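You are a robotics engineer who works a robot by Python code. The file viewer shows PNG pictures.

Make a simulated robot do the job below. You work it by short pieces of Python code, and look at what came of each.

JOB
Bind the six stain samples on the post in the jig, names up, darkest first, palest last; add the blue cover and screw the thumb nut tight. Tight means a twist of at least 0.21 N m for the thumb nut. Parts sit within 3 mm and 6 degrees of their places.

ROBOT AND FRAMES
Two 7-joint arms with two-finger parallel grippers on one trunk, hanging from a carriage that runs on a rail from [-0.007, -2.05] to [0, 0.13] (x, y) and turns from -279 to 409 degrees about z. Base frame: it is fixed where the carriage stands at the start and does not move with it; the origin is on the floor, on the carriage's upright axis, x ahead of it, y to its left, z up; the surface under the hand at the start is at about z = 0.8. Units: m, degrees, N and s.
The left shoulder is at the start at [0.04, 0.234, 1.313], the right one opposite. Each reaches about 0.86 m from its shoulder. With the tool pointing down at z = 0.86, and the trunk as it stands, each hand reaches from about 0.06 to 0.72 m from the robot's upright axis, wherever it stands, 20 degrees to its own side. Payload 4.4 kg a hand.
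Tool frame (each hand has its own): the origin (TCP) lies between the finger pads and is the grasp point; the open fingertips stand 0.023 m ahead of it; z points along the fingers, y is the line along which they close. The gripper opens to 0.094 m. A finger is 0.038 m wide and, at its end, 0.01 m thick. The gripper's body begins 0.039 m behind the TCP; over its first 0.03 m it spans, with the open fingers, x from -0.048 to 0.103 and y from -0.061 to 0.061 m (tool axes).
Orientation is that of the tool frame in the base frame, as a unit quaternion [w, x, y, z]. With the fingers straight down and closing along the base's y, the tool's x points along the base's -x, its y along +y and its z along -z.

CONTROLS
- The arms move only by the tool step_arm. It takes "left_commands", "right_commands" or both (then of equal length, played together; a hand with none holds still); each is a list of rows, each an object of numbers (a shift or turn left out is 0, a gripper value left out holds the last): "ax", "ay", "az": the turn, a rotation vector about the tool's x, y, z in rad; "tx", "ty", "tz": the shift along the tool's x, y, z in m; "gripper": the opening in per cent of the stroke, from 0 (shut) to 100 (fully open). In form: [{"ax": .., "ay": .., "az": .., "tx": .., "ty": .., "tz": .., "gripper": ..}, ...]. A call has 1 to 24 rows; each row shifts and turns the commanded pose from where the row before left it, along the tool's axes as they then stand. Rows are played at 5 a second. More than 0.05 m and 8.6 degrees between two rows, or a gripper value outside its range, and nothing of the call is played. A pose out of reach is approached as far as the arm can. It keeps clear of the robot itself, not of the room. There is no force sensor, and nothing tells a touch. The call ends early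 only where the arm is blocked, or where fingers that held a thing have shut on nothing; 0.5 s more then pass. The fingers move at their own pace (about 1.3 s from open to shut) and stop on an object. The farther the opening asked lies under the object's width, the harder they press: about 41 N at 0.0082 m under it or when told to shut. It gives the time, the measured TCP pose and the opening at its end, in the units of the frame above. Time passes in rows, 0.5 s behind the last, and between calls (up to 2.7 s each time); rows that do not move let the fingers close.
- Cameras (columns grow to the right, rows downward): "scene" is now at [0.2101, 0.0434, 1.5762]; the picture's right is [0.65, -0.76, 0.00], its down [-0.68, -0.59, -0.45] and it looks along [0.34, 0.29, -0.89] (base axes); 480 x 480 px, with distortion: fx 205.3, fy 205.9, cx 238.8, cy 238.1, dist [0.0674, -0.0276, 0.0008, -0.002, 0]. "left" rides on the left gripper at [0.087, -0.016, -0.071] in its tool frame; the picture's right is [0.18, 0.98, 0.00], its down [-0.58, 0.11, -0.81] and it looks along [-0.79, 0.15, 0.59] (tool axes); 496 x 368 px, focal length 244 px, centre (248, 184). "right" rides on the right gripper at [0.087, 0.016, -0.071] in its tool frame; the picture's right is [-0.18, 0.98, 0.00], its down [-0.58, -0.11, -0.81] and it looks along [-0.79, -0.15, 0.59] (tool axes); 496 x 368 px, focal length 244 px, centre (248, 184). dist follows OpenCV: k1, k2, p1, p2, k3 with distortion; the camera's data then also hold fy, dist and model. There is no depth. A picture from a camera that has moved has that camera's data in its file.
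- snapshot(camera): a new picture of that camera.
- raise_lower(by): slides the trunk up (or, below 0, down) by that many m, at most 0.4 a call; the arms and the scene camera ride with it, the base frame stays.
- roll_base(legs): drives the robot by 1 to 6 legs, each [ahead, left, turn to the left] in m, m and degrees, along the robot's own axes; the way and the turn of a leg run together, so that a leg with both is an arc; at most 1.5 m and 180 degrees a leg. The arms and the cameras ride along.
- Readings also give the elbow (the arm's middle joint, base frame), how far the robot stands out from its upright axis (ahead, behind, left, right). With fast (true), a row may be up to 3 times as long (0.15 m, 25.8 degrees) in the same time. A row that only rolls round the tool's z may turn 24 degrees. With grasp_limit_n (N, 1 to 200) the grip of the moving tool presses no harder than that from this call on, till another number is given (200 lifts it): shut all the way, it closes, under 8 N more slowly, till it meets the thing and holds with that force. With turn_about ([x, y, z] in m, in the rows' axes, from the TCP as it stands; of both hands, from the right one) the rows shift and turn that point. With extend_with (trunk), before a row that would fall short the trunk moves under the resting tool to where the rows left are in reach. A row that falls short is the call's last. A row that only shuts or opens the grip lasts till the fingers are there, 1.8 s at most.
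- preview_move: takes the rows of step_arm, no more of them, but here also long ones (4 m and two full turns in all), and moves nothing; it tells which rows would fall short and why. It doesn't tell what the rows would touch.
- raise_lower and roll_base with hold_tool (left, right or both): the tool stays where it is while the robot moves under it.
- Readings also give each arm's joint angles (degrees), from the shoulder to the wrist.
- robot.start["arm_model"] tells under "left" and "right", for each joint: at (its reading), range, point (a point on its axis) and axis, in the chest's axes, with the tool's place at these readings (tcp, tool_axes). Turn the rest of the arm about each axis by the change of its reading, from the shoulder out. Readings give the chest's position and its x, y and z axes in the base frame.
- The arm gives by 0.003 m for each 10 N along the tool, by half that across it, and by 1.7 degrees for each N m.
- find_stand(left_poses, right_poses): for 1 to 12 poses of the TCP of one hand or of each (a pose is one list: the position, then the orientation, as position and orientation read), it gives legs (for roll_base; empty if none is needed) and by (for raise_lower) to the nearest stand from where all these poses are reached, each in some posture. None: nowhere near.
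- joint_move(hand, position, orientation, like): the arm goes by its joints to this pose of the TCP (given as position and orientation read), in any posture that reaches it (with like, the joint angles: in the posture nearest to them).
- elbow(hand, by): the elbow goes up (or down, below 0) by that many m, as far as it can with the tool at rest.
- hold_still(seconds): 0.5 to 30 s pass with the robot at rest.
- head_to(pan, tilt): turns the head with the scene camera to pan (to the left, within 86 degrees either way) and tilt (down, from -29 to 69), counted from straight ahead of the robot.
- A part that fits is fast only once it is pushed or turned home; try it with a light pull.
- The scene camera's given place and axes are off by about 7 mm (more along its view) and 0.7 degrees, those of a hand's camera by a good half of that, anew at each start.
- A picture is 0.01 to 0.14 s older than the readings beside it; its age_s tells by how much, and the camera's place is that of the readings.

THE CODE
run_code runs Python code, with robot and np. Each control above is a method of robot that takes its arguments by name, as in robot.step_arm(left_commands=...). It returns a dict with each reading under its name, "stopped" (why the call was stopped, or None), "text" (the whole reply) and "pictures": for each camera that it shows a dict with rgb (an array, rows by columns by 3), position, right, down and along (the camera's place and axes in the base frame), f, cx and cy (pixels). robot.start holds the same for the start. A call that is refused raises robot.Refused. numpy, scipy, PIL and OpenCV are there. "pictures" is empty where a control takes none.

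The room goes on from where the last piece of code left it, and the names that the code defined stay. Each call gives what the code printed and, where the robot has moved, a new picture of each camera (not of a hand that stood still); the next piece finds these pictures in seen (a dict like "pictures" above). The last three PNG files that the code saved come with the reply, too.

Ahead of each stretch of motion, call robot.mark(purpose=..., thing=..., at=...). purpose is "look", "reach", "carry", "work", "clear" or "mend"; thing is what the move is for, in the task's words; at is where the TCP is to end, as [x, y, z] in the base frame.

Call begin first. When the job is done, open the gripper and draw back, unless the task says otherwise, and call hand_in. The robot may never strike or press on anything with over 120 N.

Request:
begin()

```text
The code runs in /workdir/runs/start0.
t: 0.0
left_position: [0.3746, 0.3669, 1.102]
left_orientation: [0.0, 0.0, 1.0, 0.0]
left_grip_width: 0.0942
left_joint angles: [21.2, 60.8, -15.5, 128.5, 72.8, -112.8, 44.4]
left_elbow: [0.136, 0.5586, 1.1492]
right_position: [0.4477, 0.0238, 1.0721]
right_orientation: [0.0, 0.0, 1.0, 0.0]
right_grip_width: 0.0942
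right_joint angles: [55.4, 8.8, -61.8, 102.4, 57.9, -115.2, 77.4]
right_elbow: [0.353, -0.265, 1.1125]
trunk travel left (down, up): [-0.45, 0.32]
robot x, y, heading: [-0.0006, 0.0011, -0.1]
stands out: [0.496, 0.094, 0.642, 0.333]
chest position: [0.0005, -0.0002, 1.3126]
chest axes: [[1.0, 0.0, 0.0], [0.0, 1.0, 0.0], [0.0, 0.0, 1.0]]
head pan, tilt: [40.9, 63.4]
at 0 s; pictures: scene, right, left
```

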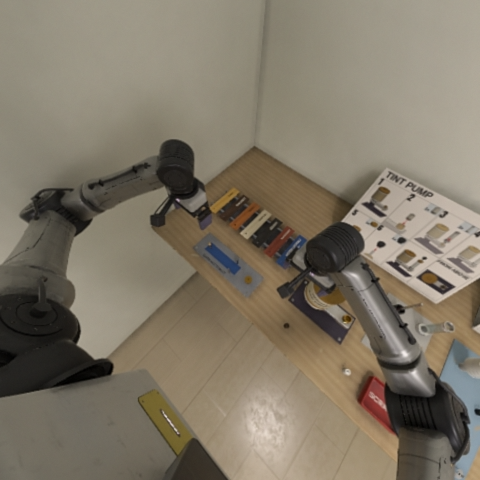

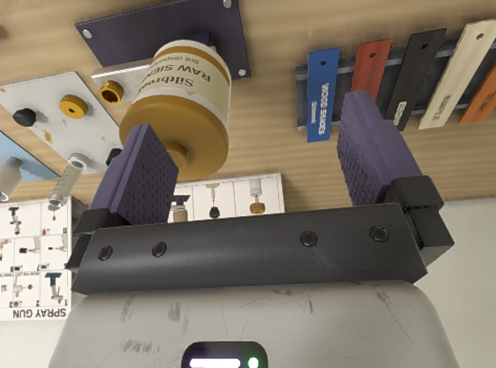

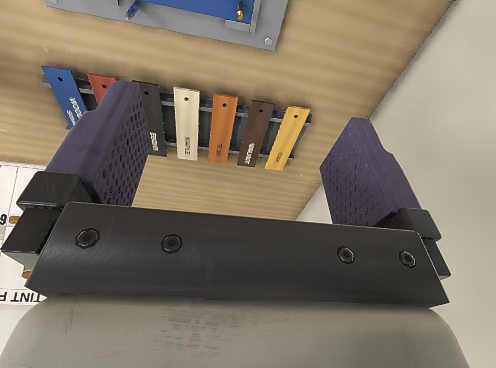

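```python
from PIL import Image
import json
S=robot.start
print(S.keys())
for k,p in S['pictures'].items():
    print(k,{a:(b if a!='rgb' else b.shape) for a,b in p.items()})
print(S['arm_model'])
def crop(p,box,s,name):
    im=Image.fromarray(p['rgb'] if isinstance(p,dict) else p).crop(box)
    im=im.resize((int(im.width*s),int(im.height*s)),Image.BICUBIC); im.save(name)
crop(S['pictures']['scene'],(170,160,370,360),5,'a.png')
crop(S['pictures']['left'],(0,0,340,190),3.5,'b.png')
crop(S['pictures']['right'],(270,0,496,190),4,'c.png')
```

```text
dict_keys(['stopped', 'text', 't', 'left_position', 'left_orientation', 'left_grip_width', 'left_joint angles', 'left_elbow', 'right_position', 'right_orientation', 'right_grip_width', 'right_joint angles', 'right_elbow', 'trunk travel left (down, up)', 'robot x, y, heading', 'stands out', 'chest position', 'chest axes', 'head pan, tilt', 'pictures', 'arm_model'])
scene {'position': array([0.2101, 0.0434, 1.5762]), 'right': array([ 0.6547, -0.7559,  0.    ]), 'down': array([-0.6757, -0.5853, -0.4483]), 'along': array([ 0.3389,  0.2935, -0.8939]), 'f': 205.3, 'cx': 238.8, 'cy': 238.1, 'fy': 205.9, 'dist': array([ 0.0674, -0.0276,  0.0008, -0.002 ,  0.    ]), 'model': 'radial', 'age_s': 0.03, 'rgb': (480, 480, 3)}
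right {'position': array([0.3601, 0.0406, 1.1445]), 'right': array([1.839e-01, 9.830e-01, 6.000e-04]), 'down': array([ 0.58  , -0.109 ,  0.8073]), 'along': array([ 0.7936, -0.1481, -0.5902]), 'f': 243.5, 'cx': 248.0, 'cy': 184.0, 'age_s': 0.043, 'rgb': (368, 496, 3)}
left {'position': array([0.2892, 0.349 , 1.173 ]), 'right': array([-1.850e-01,  9.827e-01, -8.000e-04]), 'down': array([0.581 , 0.11  , 0.8065]), 'along': array([ 0.7926,  0.1488, -0.5912]), 'f': 243.5, 'cx': 248.0, 'cy': 184.0, 'age_s': 0.032, 'rgb': (368, 496, 3)}
{'left': {'at': [21.24, 60.82, -15.46, 128.51, 72.79, -112.76, 44.44], 'range': [[-66.0, 170.0], [-23.0, 147.0], [-147.0, 147.0], [2.0, 144.0], [-164.0, 164.0], [-115.0, 115.0], [-172.0, 172.0]], 'point': [[0.04, 0.1614, 0.0], [0.04, 0.2344, 0.0], [0.0598, 0.3324, -0.051], [0.1369, 0.5572, -0.166], [0.229, 0.5089, -0.1343], [0.3748, 0.3661, -0.0488], [0.3748, 0.3661, -0.1038]], 'axis': [[0.0, -1.0, 0.0], [0.9321, 0.0, 0.3623], [-0.1767, -0.8731, 0.4545], [0.0565, -0.47, -0.8809], [-0.659, 0.6453, -0.3865], [-0.6997, -0.7144, 0.0004], [0.0005, 0.0, 1.0]], 'slides': [False, False, False, False, False, False, False], 'tcp': [0.3748, 0.3661, -0.2108], 'tool_axes': [[-1.0, -0.0005, 0.0005], [-0.0005, 1.0, 0.0], [-0.0005, 0.0, -1.0]]}, 'right': {'at': [55.42, 8.84, -61.79, 102.36, 57.87, -115.17, 77.43], 'range': [[-66.0, 170.0], [-23.0, 147.0], [-147.0, 147.0], [2.0, 144.0], [-164.0, 164.0], [-115.0, 115.0], [-172.0, 172.0]], 'point': [[0.04, -0.1614, 0.0], [0.04, -0.2343, 0.0], [0.1314, -0.2516, -0.063], [0.3565, -0.2647, -0.2002], [0.4044, -0.1716, -0.171], [0.448, 0.024, -0.0769], [0.448, 0.024, -0.1319]], 'axis': [[0.0, -1.0, 0.0], [-0.5676, 0.0, -0.8233], [0.8135, -0.1538, -0.5608], [0.4403, -0.4671, 0.7668], [0.1969, 0.8834, 0.4252], [0.976, -0.2177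, 0.0005], [0.0005, -0.0002, -1.0]], 'slides': [False, False, False, False, False, False, False], 'tcp': [0.4481, 0.024, -0.2389], 'tool_axes': [[-1.0, 0.0002, -0.0005], [0.0002, 1.0, -0.0002], [0.0005, -0.0002, -1.0]]}}
at 0 s; pictures: a.png, b.png, c.png
```

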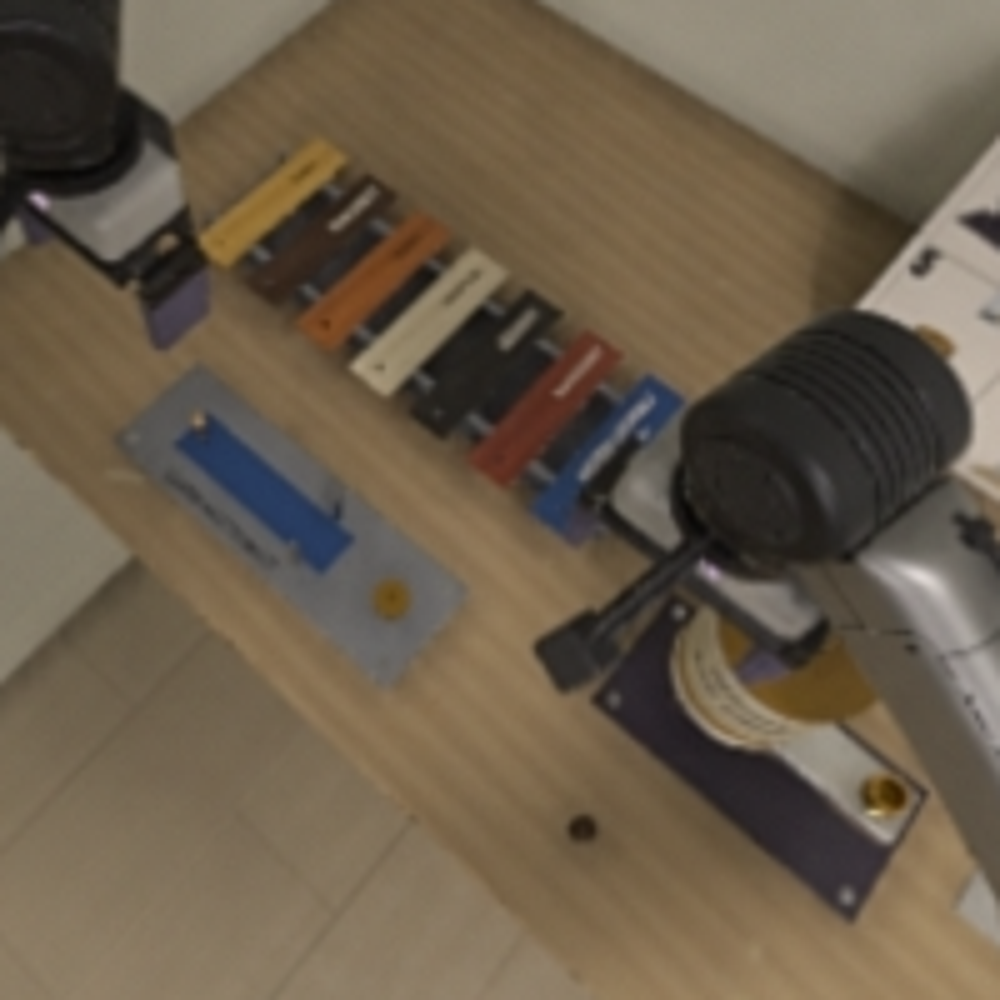

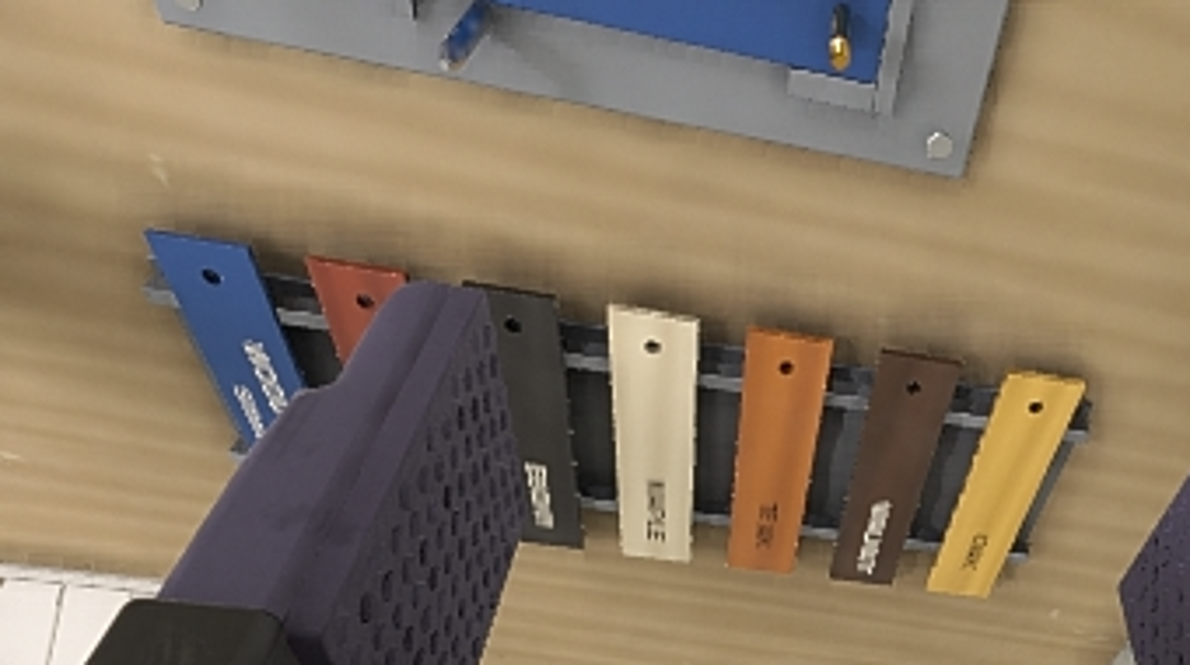

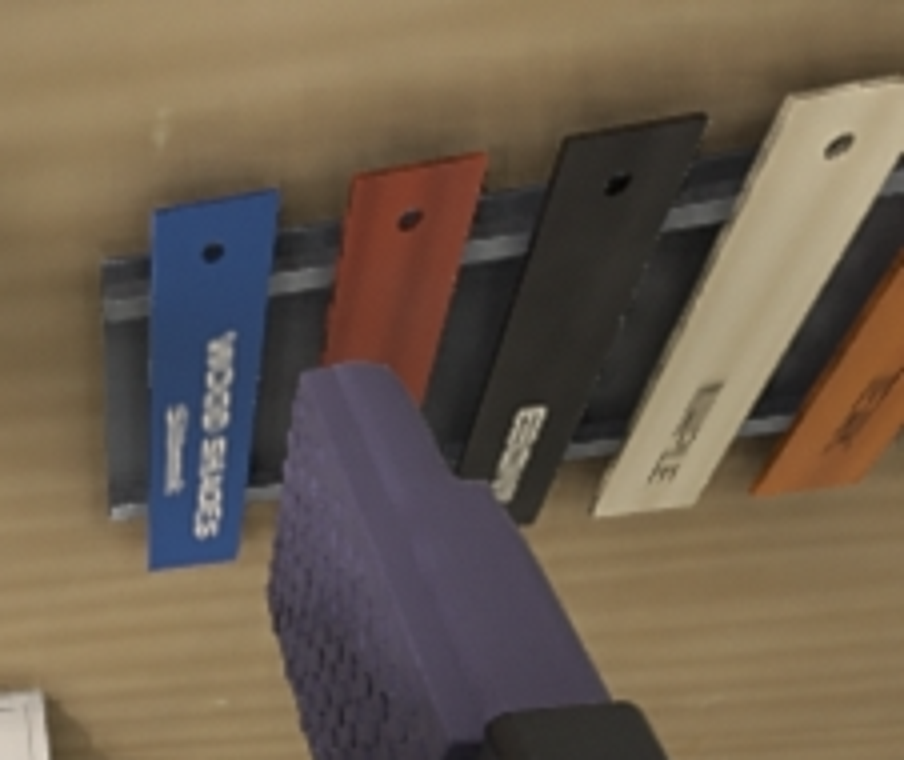

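```python
import cv2
from scipy.spatial.transform import Rotation as Rot
from scipy.optimize import least_squares
np.set_printoptions(precision=4,suppress=True,linewidth=150)
def ray(p,uv):
    u,v=uv
    if 'dist' in p:
        K=np.array([[p['f'],0,p['cx']],[0,p['fy'],p['cy']],[0,0,1]])
        x,y=cv2.undistortPoints(np.array([[[u,v]]],float),K,np.array(p['dist']))[0,0]
    else:
        x,y=(u-p['cx'])/p['f'],(v-p['cy'])/p['f']
    d=x*np.array(p['right'])+y*np.array(p['down'])+np.array(p['along'])
    return np.array(p['position']),d/np.linalg.norm(d)
def onz(p,uv,z):
    o,d=ray(p,uv); return o+d*(z-o[2])/d[2]
def proj(p,X):
    X=np.atleast_2d(X)-p['position']
    x=X@p['right']/(X@p['along']); y=X@p['down']/(X@p['along'])
    if 'dist' in p:
        k1,k2,p1,p2,k3=p['dist']; r2=x*x+y*y; g=1+k1*r2+k2*r2**2+k3*r2**3
        x,y=x*g+2*p1*x*y+p2*(r2+2*x*x),y*g+p1*(r2+2*y*y)+2*p2*x*y
    return np.c_[p['cx']+p['f']*x,p['cy']+p.get('fy',p['f'])*y].squeeze()
def tri(*obs):
    A=np.zeros((3,3));b=np.zeros(3)
    rs=[ray(p,uv) for p,uv in obs]
    for o,d in rs:
        M=np.eye(3)-np.outer(d,d);A+=M;b+=M@o
    X=np.linalg.solve(A,b)
    return X,[round(float(np.linalg.norm(np.cross(X-o,d))),4) for o,d in rs]
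P0=S['pictures'];sc,L0,R0=P0['scene'],P0['left'],P0['right']
fa=lambda u,v:(170+u/5-.5,160+v/5-.5)
fb=lambda u,v:(u/3.5-.5,v/3.5-.5)
fc=lambda u,v:(270+u/4-.5,v/4-.5)
for n,b,c in [('blue',(211,276),(213,253)),('mah',(365,301),(410,219)),('eb',(513,325),(617,185)),('maple',(652,346),(838,147))]:
    print(n,tri((L0,fb(*b)),(R0,fc(*c))))
for n,a,b in [('maple',(379,368),(652,346)),('teak',(325,324),(786,368)),('oak',(222,244),(1035,408)),('post top',(199,421),(840,57)),('bolt',(199,378),(938,145)),('corner',(198,362),(964,177)),('corner2',(468,592),(160,22))]:
    print(n,tri((L0,fb(*b)),(sc,fa(*a))))
print('maple far corners',tri((L0,fb(622,556)),(R0,fc(594,517)),(sc,fa(510,272))),tri((L0,fb(691,561)),(R0,fc(692,506)),(sc,fa(476,248))))
print('maple near corners',tri((L0,fb(608,308)),(R0,fc(786,97)),(sc,fa(387,396))),tri((L0,fb(700,322)),(sc,fa(352,368))))
for n,a in [('nut',(392,600)),('c1',(198,362)),('c2',(468,592)),('c3',(388,688)),('c4',(115,440)),('blue1',(210,412)),('blue2',(354,540)),('blue3',(323,572)),('blue4',(177,443))]:
    print(n,onz(sc,fa(*a),0.805),onz(sc,fa(*a),0.82))
```

```text
blue (array([0.5399, 0.1071, 0.8275]), [0.0004, 0.0004])
mah (array([0.5407, 0.1686, 0.8267]), [0.0004, 0.0004])
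eb (array([0.5424, 0.2307, 0.825 ]), [0.0002, 0.0002])
maple (array([0.5427, 0.2928, 0.8243]), [0.0001, 0.0001])
maple (array([0.5375, 0.2899, 0.8216]), [0.0064, 0.0064])
teak (array([0.5394, 0.3526, 0.8206]), [0.0059, 0.0059])
oak (array([0.5386, 0.4756, 0.8235]), [0.006, 0.006])
post top (array([0.3994, 0.359 , 0.8397]), [0.005, 0.005])
bolt (array([0.4369, 0.404 , 0.8014]), [0.0044, 0.0044])
corner (array([0.4491, 0.4184, 0.7964]), [0.0048, 0.0048])
corner2 (array([0.4423, 0.1168, 0.8076]), [0.0077, 0.0077])
maple far corners (array([0.6818, 0.2679, 0.8282]), [0.0081, 0.0025, 0.0103]) (array([0.6841, 0.3073, 0.8251]), [0.0077, 0.0034, 0.0107])
maple near corners (array([0.5234, 0.27  , 0.8211]), [0.0054, 0.003, 0.0083]) (array([0.5271, 0.3105, 0.8117]), [0.0067, 0.0067])
nut [0.3923 0.1553 0.805 ] [0.3888 0.1531 0.82  ]
c1 [0.442  0.4115 0.805 ] [0.4375 0.4043 0.82  ]
c2 [0.4351 0.1154 0.805 ] [0.4308 0.114  0.82  ]
c3 [0.3406 0.1161 0.805 ] [0.338  0.1147 0.82  ]
c4 [0.3461 0.4117 0.805 ] [0.3435 0.4045 0.82  ]
blue1 [0.4149 0.3708 0.805 ] [0.4109 0.3645 0.82  ]
blue2 [0.4093 0.2081 0.805 ] [0.4054 0.2049 0.82  ]
blue3 [0.3742 0.2094 0.805 ] [0.371  0.2062 0.82  ]
blue4 [0.3772 0.3716 0.805 ] [0.374  0.3652 0.82  ]
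at 0 s; pictures: none, as the robot has not moved
```

```python
def q2R(q): return Rot.from_quat([q[1],q[2],q[3],q[0]])
RD=q2R([0,0,1,0])
def Ryaw(deg): return Rot.from_euler('z',deg,degrees=True)*RD
cmd={'p':np.array(S['left_position'],float),'yaw':0.0,'g':100.0}
LOG=[]
def mkrows(poses):
    rows=[];p=cmd['p'].copy();R=Ryaw(cmd['yaw'])
    for (pn,yn,g) in poses:
        Rn=Ryaw(yn);t=R.inv().apply(np.array(pn)-p);a=(R.inv()*Rn).as_rotvec()
        r=dict(tx=float(t[0]),ty=float(t[1]),tz=float(t[2]),ax=float(a[0]),ay=float(a[1]),az=float(a[2]))
        if g is not None:r['gripper']=float(g)
        rows.append(r);p=np.array(pn,float);R=Rn
    return rows
def yaw_of(q):
    e=(q2R(q)*RD.inv()).as_euler('ZYX',degrees=True);return e
def report(r):
    print('t',r['t'],'stopped',r['stopped'],'pos',np.array(r['left_position']),'cmd',cmd['p'],'ypr',yaw_of(r['left_orientation']).round(2),'cmdyaw',round(cmd['yaw'],2),'w',r['left_grip_width'],'j',r['left_joint angles'])
def play(poses,tag='',**kw):
    rows=mkrows(poses)
    r=robot.step_arm(left_commands=rows,**kw)
    cmd['p']=np.array(poses[-1][0],float);cmd['yaw']=poses[-1][1]
    for q in poses:
        if q[2] is not None:cmd['g']=q[2]
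    LOG.append(dict(tag=tag,r=r,cmd=dict(cmd)))
    report(r)
    if r['stopped']: print(r['text'])
    return r
def path(pts,yaw=None,g=None,v=0.035,rad=0.02,yaw_span=(0,1),g_span=(0,1),n=None,wmax=7.5):
    """smooth path from the commanded pose through pts (rounded corners), eased"""
    P=[cmd['p']]+[np.array(p,float) for p in pts];D=[P[0]]
    for i in range(1,len(P)-1):
        a,b,c=P[i-1],P[i],P[i+1];la,lc=np.linalg.norm(b-a),np.linalg.norm(c-b)
        ra,rc=min(rad,la*.5),min(rad,lc*.5);s=b+(a-b)/la*ra;e=b+(c-b)/lc*rc
        for t in np.linspace(0,1,15):D.append((1-t)**2*s+2*t*(1-t)*b+t*t*e)
    D.append(P[-1]);D=np.array(D);s=np.r_[0,np.cumsum(np.linalg.norm(np.diff(D,axis=0),axis=1))]
    y0=cmd['yaw'];y1=y0 if yaw is None else yaw
    if n is None:
        n=max(2,int(np.ceil(1.35*s[-1]/v)),int(np.ceil(1.35*abs(y1-y0)/wmax/(yaw_span[1]-yaw_span[0]))))
    tt=np.linspace(0,1,401);vel=np.clip(np.minimum(tt,1-tt)/.25,0,1);u=np.cumsum(vel);u/=u[-1]
    out=[]
    for k in range(1,n+1):
        f=np.interp(k/n,tt,u);p=np.array([np.interp(f*s[-1],s,D[:,j]) for j in range(3)]) if s[-1]>0 else D[-1]
        fy=np.clip((f-yaw_span[0])/(yaw_span[1]-yaw_span[0]),0,1);fg=np.clip((f-g_span[0])/(g_span[1]-g_span[0]),0,1)
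        out.append((p,y0+(y1-y0)*fy,None if g is None else (g if fg>0 else None)))
    return out
robot.mark(purpose='reach',thing='ebony stain sample',at=[0.592,0.231,0.84])
r=play(path([[0.378,0.275,0.935]]),'overjig')
print(r['pictures'].keys())
L1=r['pictures']['left'];print({a:b for a,b in L1.items() if a!='rgb'})
crop(L1,(0,0,496,200),3,'a.png')
```

```text
t 2.0 stopped None pos [0.3778 0.275  0.9348] cmd [0.378 0.275 0.935] ypr [0. 0. 0.] cmdyaw 0.0 w 0.0942 j [20.4, 50.4, -42.4, 120.7, 50.6, -96.2, 50.1]
dict_keys([])
Traceback (most recent call last):
  File "code3", line 50, in <module>
    L1=r['pictures']['left'];print({a:b for a,b in L1.items() if a!='rgb'})
       ~~~~~~~~~~~~~^^^^^^^^
KeyError: 'left'
at 2 s; pictures: scene, left
```

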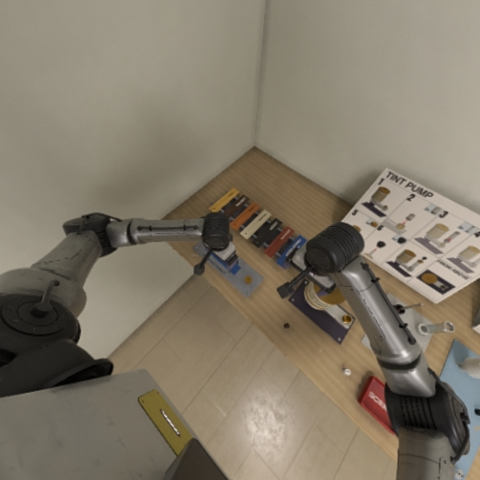

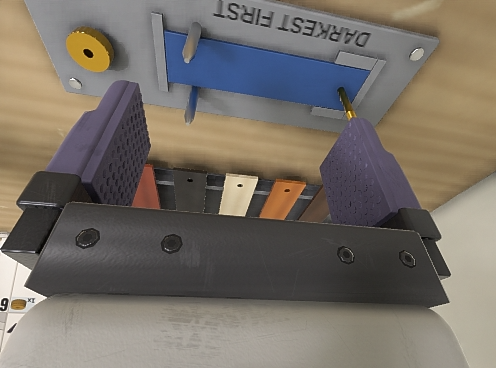

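```python
def snap(cam='left',n=1):
    ps=[robot.snapshot(camera=cam)['pictures'][cam] for _ in range(n)]
    p=dict(ps[-1]);p['rgb']=np.mean([q['rgb'].astype(float) for q in ps],0).round().astype(np.uint8);return p
L1=seen['left'];print({a:b for a,b in L1.items() if a!='rgb'})
r_=robot.snapshot(camera='left');print(r_['text']);a=r_['pictures']['left'];print({k:b for k,b in a.items() if k!='rgb'});print(np.std(a['rgb'].astype(float)-L1['rgb']))
crop(L1,(290,20,440,140),8,'a.png')
crop(L1,(50,0,230,130),7,'b.png')
crop(L0,(200,0,300,60),10,'c.png')
```

```text
{'position': array([0.2909, 0.2585, 1.0068]), 'right': array([-0.1841,  0.9829,  0.0016]), 'down': array([0.5821, 0.1077, 0.806 ]), 'along': array([ 0.7919,  0.1493, -0.592 ]), 'f': 243.5, 'cx': 248.0, 'cy': 184.0, 'age_s': 0.028}
taken
{'position': array([0.2909, 0.2585, 1.0068]), 'right': array([-0.1841,  0.9829,  0.0016]), 'down': array([0.5821, 0.1077, 0.806 ]), 'along': array([ 0.7919,  0.1493, -0.592 ]), 'f': 243.5, 'cx': 248.0, 'cy': 184.0, 'age_s': 0.028}
3.1470230157201313
at 2 s; pictures: a.png, b.png, c.png
```

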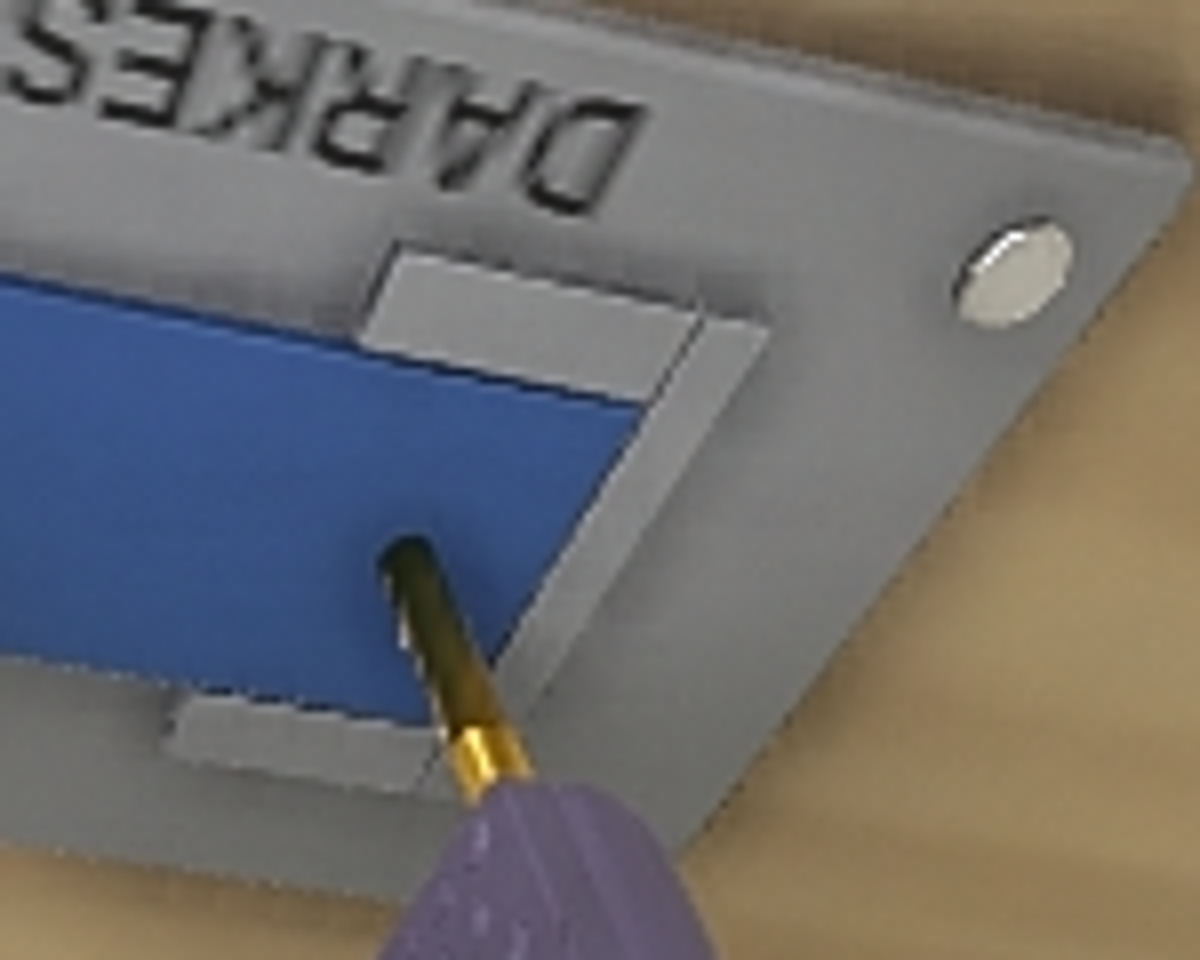

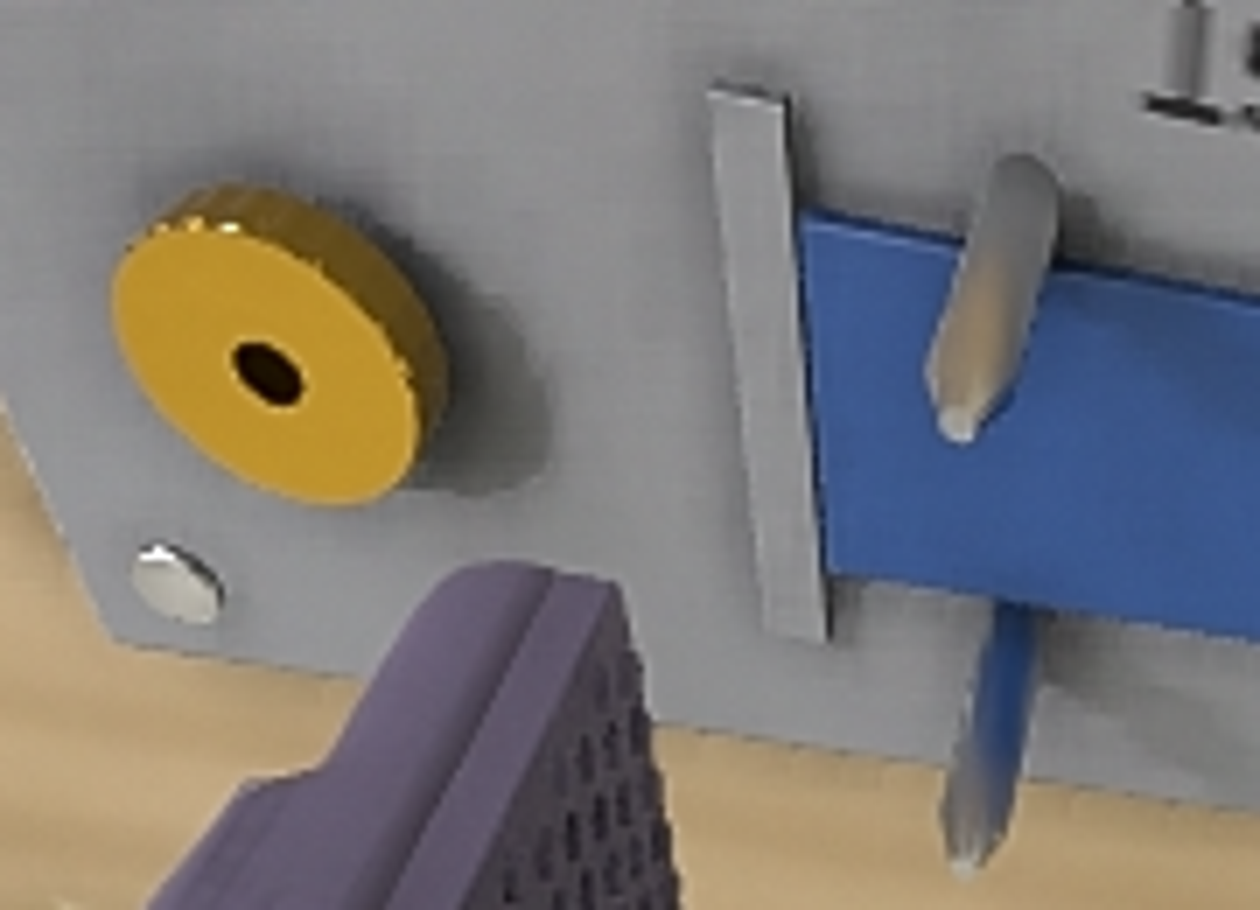

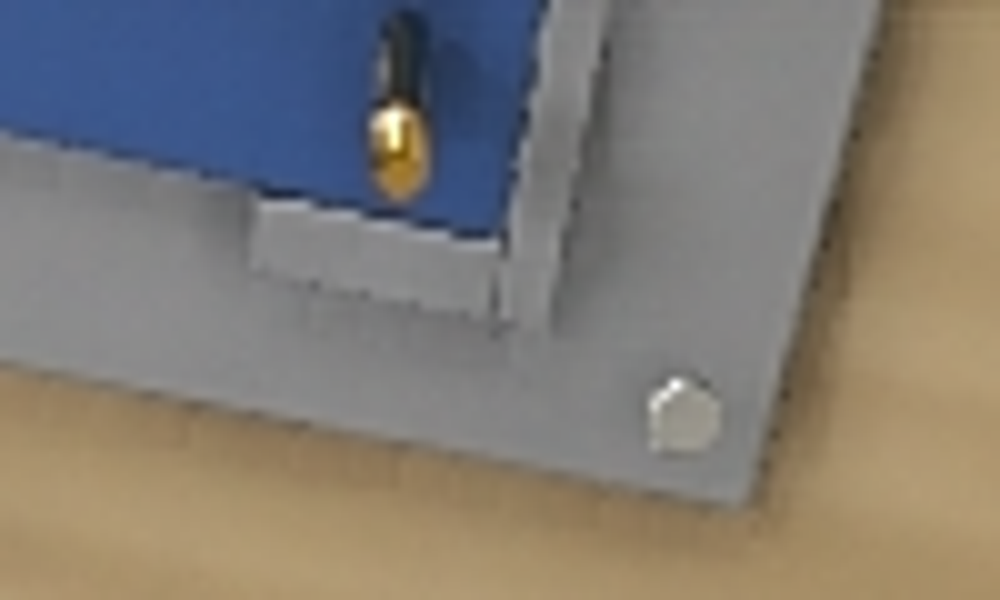

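```python
def mk(x0,y0,s): return lambda u,v:(x0+u/s-.5,y0+v/s-.5)
A=mk(290,20,8);B=mk(50,0,7);C=mk(200,0,10)
print('bolt far',onz(L0,C(685,418),0.808))
print('post base',tri((L1,A(405,560)),(L0,C(405,35))))
print('brass start near side',tri((L1,A(478,726)),(L0,C(400,102))))
print('stop corner',tri((L1,A(165,748)),(L0,C(250,270))))
print('stop corner2',tri((L1,A(415,792)),(L0,C(492,320))))
print('pin far tip',tri((L1,B(964,866)),(L0,fb(447,63))))
print('bolt',tri((L1,B(176,585)),(L0,fb(186,-2))))
print('plate corner',tri((L1,B(114,642)),(L0,fb(160,22))))
for n,a,b in [('eb',(190.5,181.5),(513,325)),('maple',(239.5,186),(652,346)),('teak',(286.5,190),(786,368))]:
    print(n,tri((L1,a),(L0,fb(*b))))
for z in (0.806,0.81,0.814):
    print(z,[onz(L1,uv,z) for uv in (A(405,560),A(645,405),B(805,218),B(832,572))])
for z in (0.815,0.82,0.825,0.83):
    print(z,[onz(L1,uv,z) for uv in (B(268,374),B(112,295),B(420,440))])
for z in (0.84,0.85):
    print(z,[onz(L1,uv,z) for uv in (B(958,424),B(964,866))])
crop(L1,(130,150,340,230),6,'a.png')
crop(L0,(120,60,330,180),6,'b.png')
```

```text
bolt far [0.4391 0.4056 0.808 ]
post base (array([0.3982, 0.3601, 0.8143]), [0.0016, 0.0016])
brass start near side (array([0.3956, 0.3594, 0.8459]), [0.0009, 0.0009])
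stop corner (array([0.4283, 0.3445, 0.8123]), [0.002, 0.002])
stop corner2 (array([0.4279, 0.377 , 0.8134]), [0.0018, 0.0018])
pin far tip (array([0.4248, 0.2342, 0.8541]), [0.0008, 0.0008])
bolt (array([0.4452, 0.1235, 0.7971]), [0.0003, 0.0003])
plate corner (array([0.454 , 0.1129, 0.7996]), [0.001, 0.001])
eb (array([0.5409, 0.2323, 0.8264]), [0.0011, 0.0011])
maple (array([0.5413, 0.2938, 0.8251]), [0.001, 0.001])
teak (array([0.5429, 0.3568, 0.8226]), [0.0015, 0.0015])
0.806 [array([0.4011, 0.365 , 0.806 ]), array([0.3795, 0.3813, 0.806 ]), array([0.38  , 0.2119, 0.806 ]), array([0.4214, 0.2116, 0.806 ])]
0.81 [array([0.3989, 0.3628, 0.81  ]), array([0.3778, 0.3788, 0.81  ]), array([0.3783, 0.2128, 0.81  ]), array([0.4188, 0.2126, 0.81  ])]
0.814 [array([0.3967, 0.3607, 0.814 ]), array([0.376 , 0.3764, 0.814 ]), array([0.3765, 0.2137, 0.814 ]), array([0.4162, 0.2135, 0.814 ])]
0.815 [array([0.4029, 0.1548, 0.815 ]), array([0.3971, 0.1413, 0.815 ]), array([0.4076, 0.1692, 0.815 ])]
0.82 [array([0.4   , 0.1575, 0.82  ]), array([0.3944, 0.1444, 0.82  ]), array([0.4046, 0.1715, 0.82  ])]
0.825 [array([0.3971, 0.1602, 0.825 ]), array([0.3916, 0.1474, 0.825 ]), array([0.4015, 0.1738, 0.825 ])]
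0.83 [array([0.3941, 0.1629, 0.83  ]), array([0.3888, 0.1505, 0.83  ]), array([0.3985, 0.1762, 0.83  ])]
0.84 [array([0.3811, 0.2328, 0.84  ]), array([0.4365, 0.2327, 0.84  ])]
0.85 [array([0.3757, 0.2344, 0.85  ]), array([0.4277, 0.2342, 0.85  ])]
at 2 s; pictures: a.png, b.png
```

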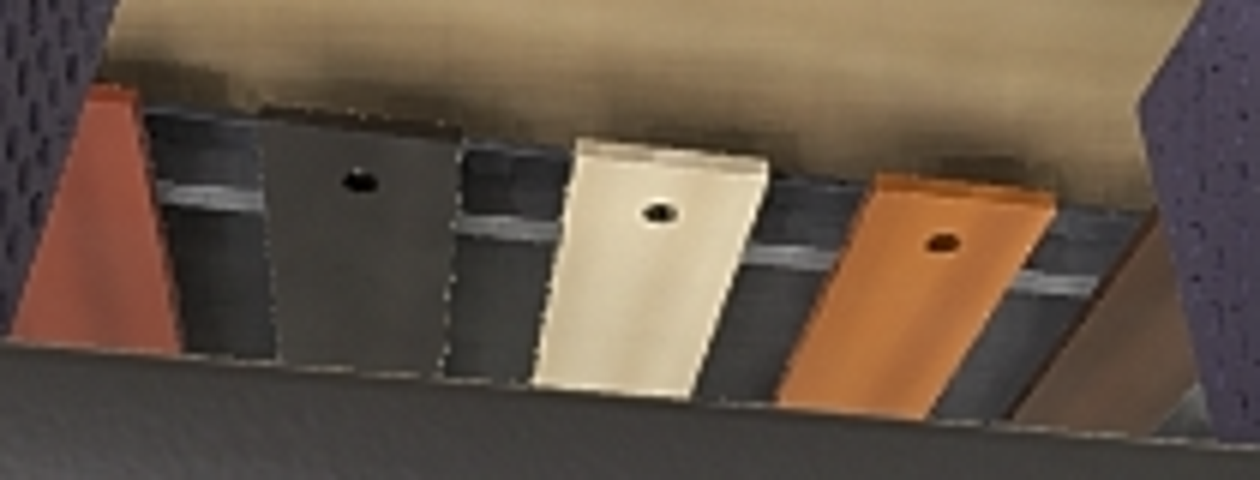

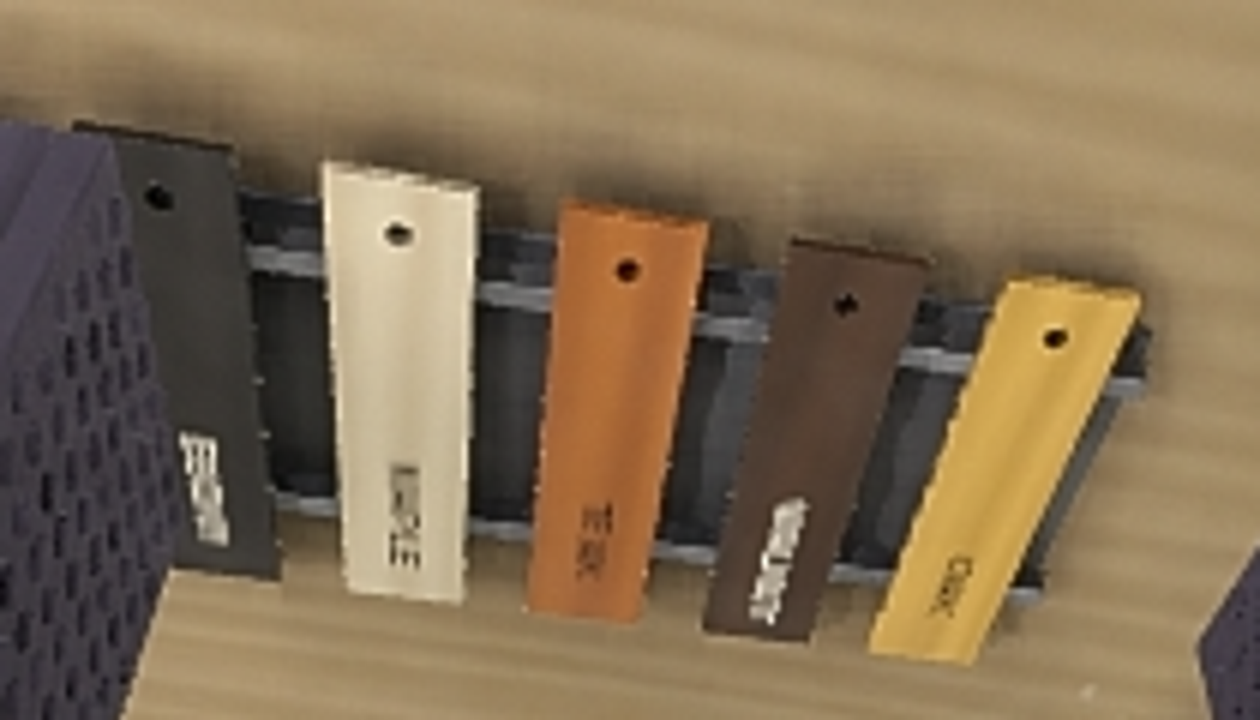

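```python
D=mk(120,60,6)
print('rails',[onz(L0,D(*uv),0.82) for uv in ((515,285),(515,305),(495,522),(495,535))])
print('ebony corners',[onz(L0,D(*uv),0.825) for uv in ((74,128),(234,152),(282,580))],[onz(R0,fc(*uv),0.825) for uv in ((562,142),(702,117),(526,524))])
robot.mark(purpose='reach',thing='ebony stain sample',at=[0.589,0.231,0.841])
r=play(path([[0.575,0.233,0.905],[0.588,0.231,0.868]],g=58,rad=0.05),'pre_eb')
L2=snap('left',4)
crop(L2,(100,0,400,230),4,'a.png')
```

```text
rails [array([0.5568, 0.3247, 0.82  ]), array([0.5637, 0.325 , 0.82  ]), array([0.6535, 0.3225, 0.82  ]), array([0.6597, 0.3227, 0.82  ])]
ebony corners [array([0.5261, 0.2122, 0.825 ]), array([0.5254, 0.2516, 0.825 ]), array([0.6907, 0.2508, 0.825 ])] [array([0.5255, 0.2094, 0.825 ]), array([0.5257, 0.2479, 0.825 ]), array([0.6856, 0.2461, 0.825 ])]
t 4.3 stopped None pos [0.5875 0.2309 0.8688] cmd [0.588 0.231 0.868] ypr [0.   0.11 0.  ] cmdyaw 0.0 w 0.0551 j [42.6, 24.1, -48.4, 67.6, 45.0, -87.3, 28.4]
at 4 s; pictures: scene, left, a.png
```

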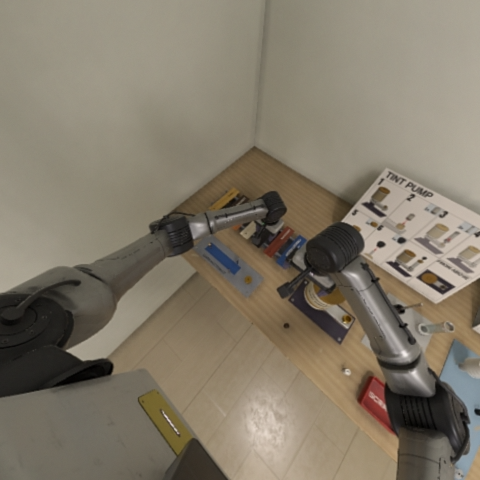

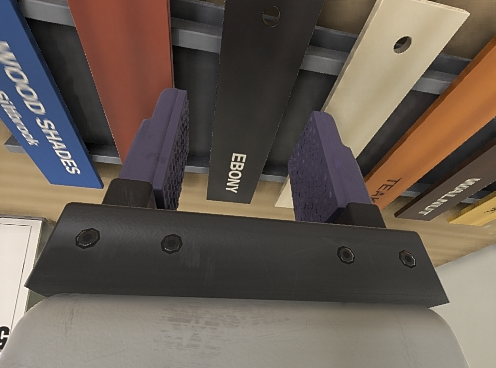

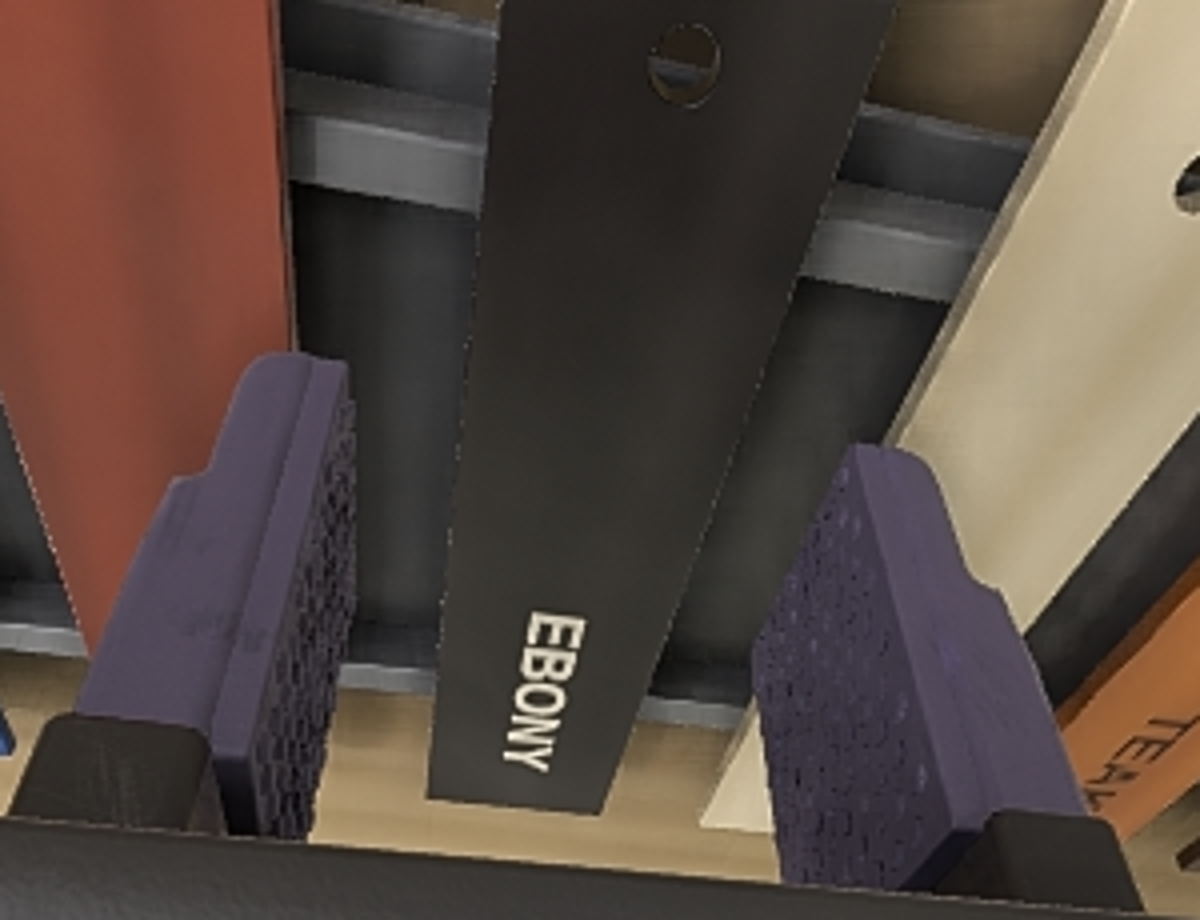

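```python
def gam(p,g=0.6):
    a=p['rgb'] if isinstance(p,dict) else p
    return (255*(a/255.)**g).astype(np.uint8)
def side(items,name):
    ims=[]
    for p,box,s in items:
        im=Image.fromarray(p['rgb'] if isinstance(p,dict) else p).crop(box);ims.append(im.resize((int(im.width*s),int(im.height*s)),Image.BICUBIC))
    W=sum(i.width for i in ims);H=max(i.height for i in ims);o=Image.new('RGB',(W,H));x=0
    for i in ims:o.paste(i,(x,0));x+=i.width
    o.save(name)
side([(gam(L2),(130,80,200,220),7),(gam(L2),(280,100,360,240),7)],'a.png')
side([(gam(L0),(90,70,160,210),7),(gam(L0),(315,105,405,245),7)],'b.png')
crop(L2,(330,0,496,230),5,'c.png')
```

```text
at 4 s; pictures: a.png, b.png, c.png
```

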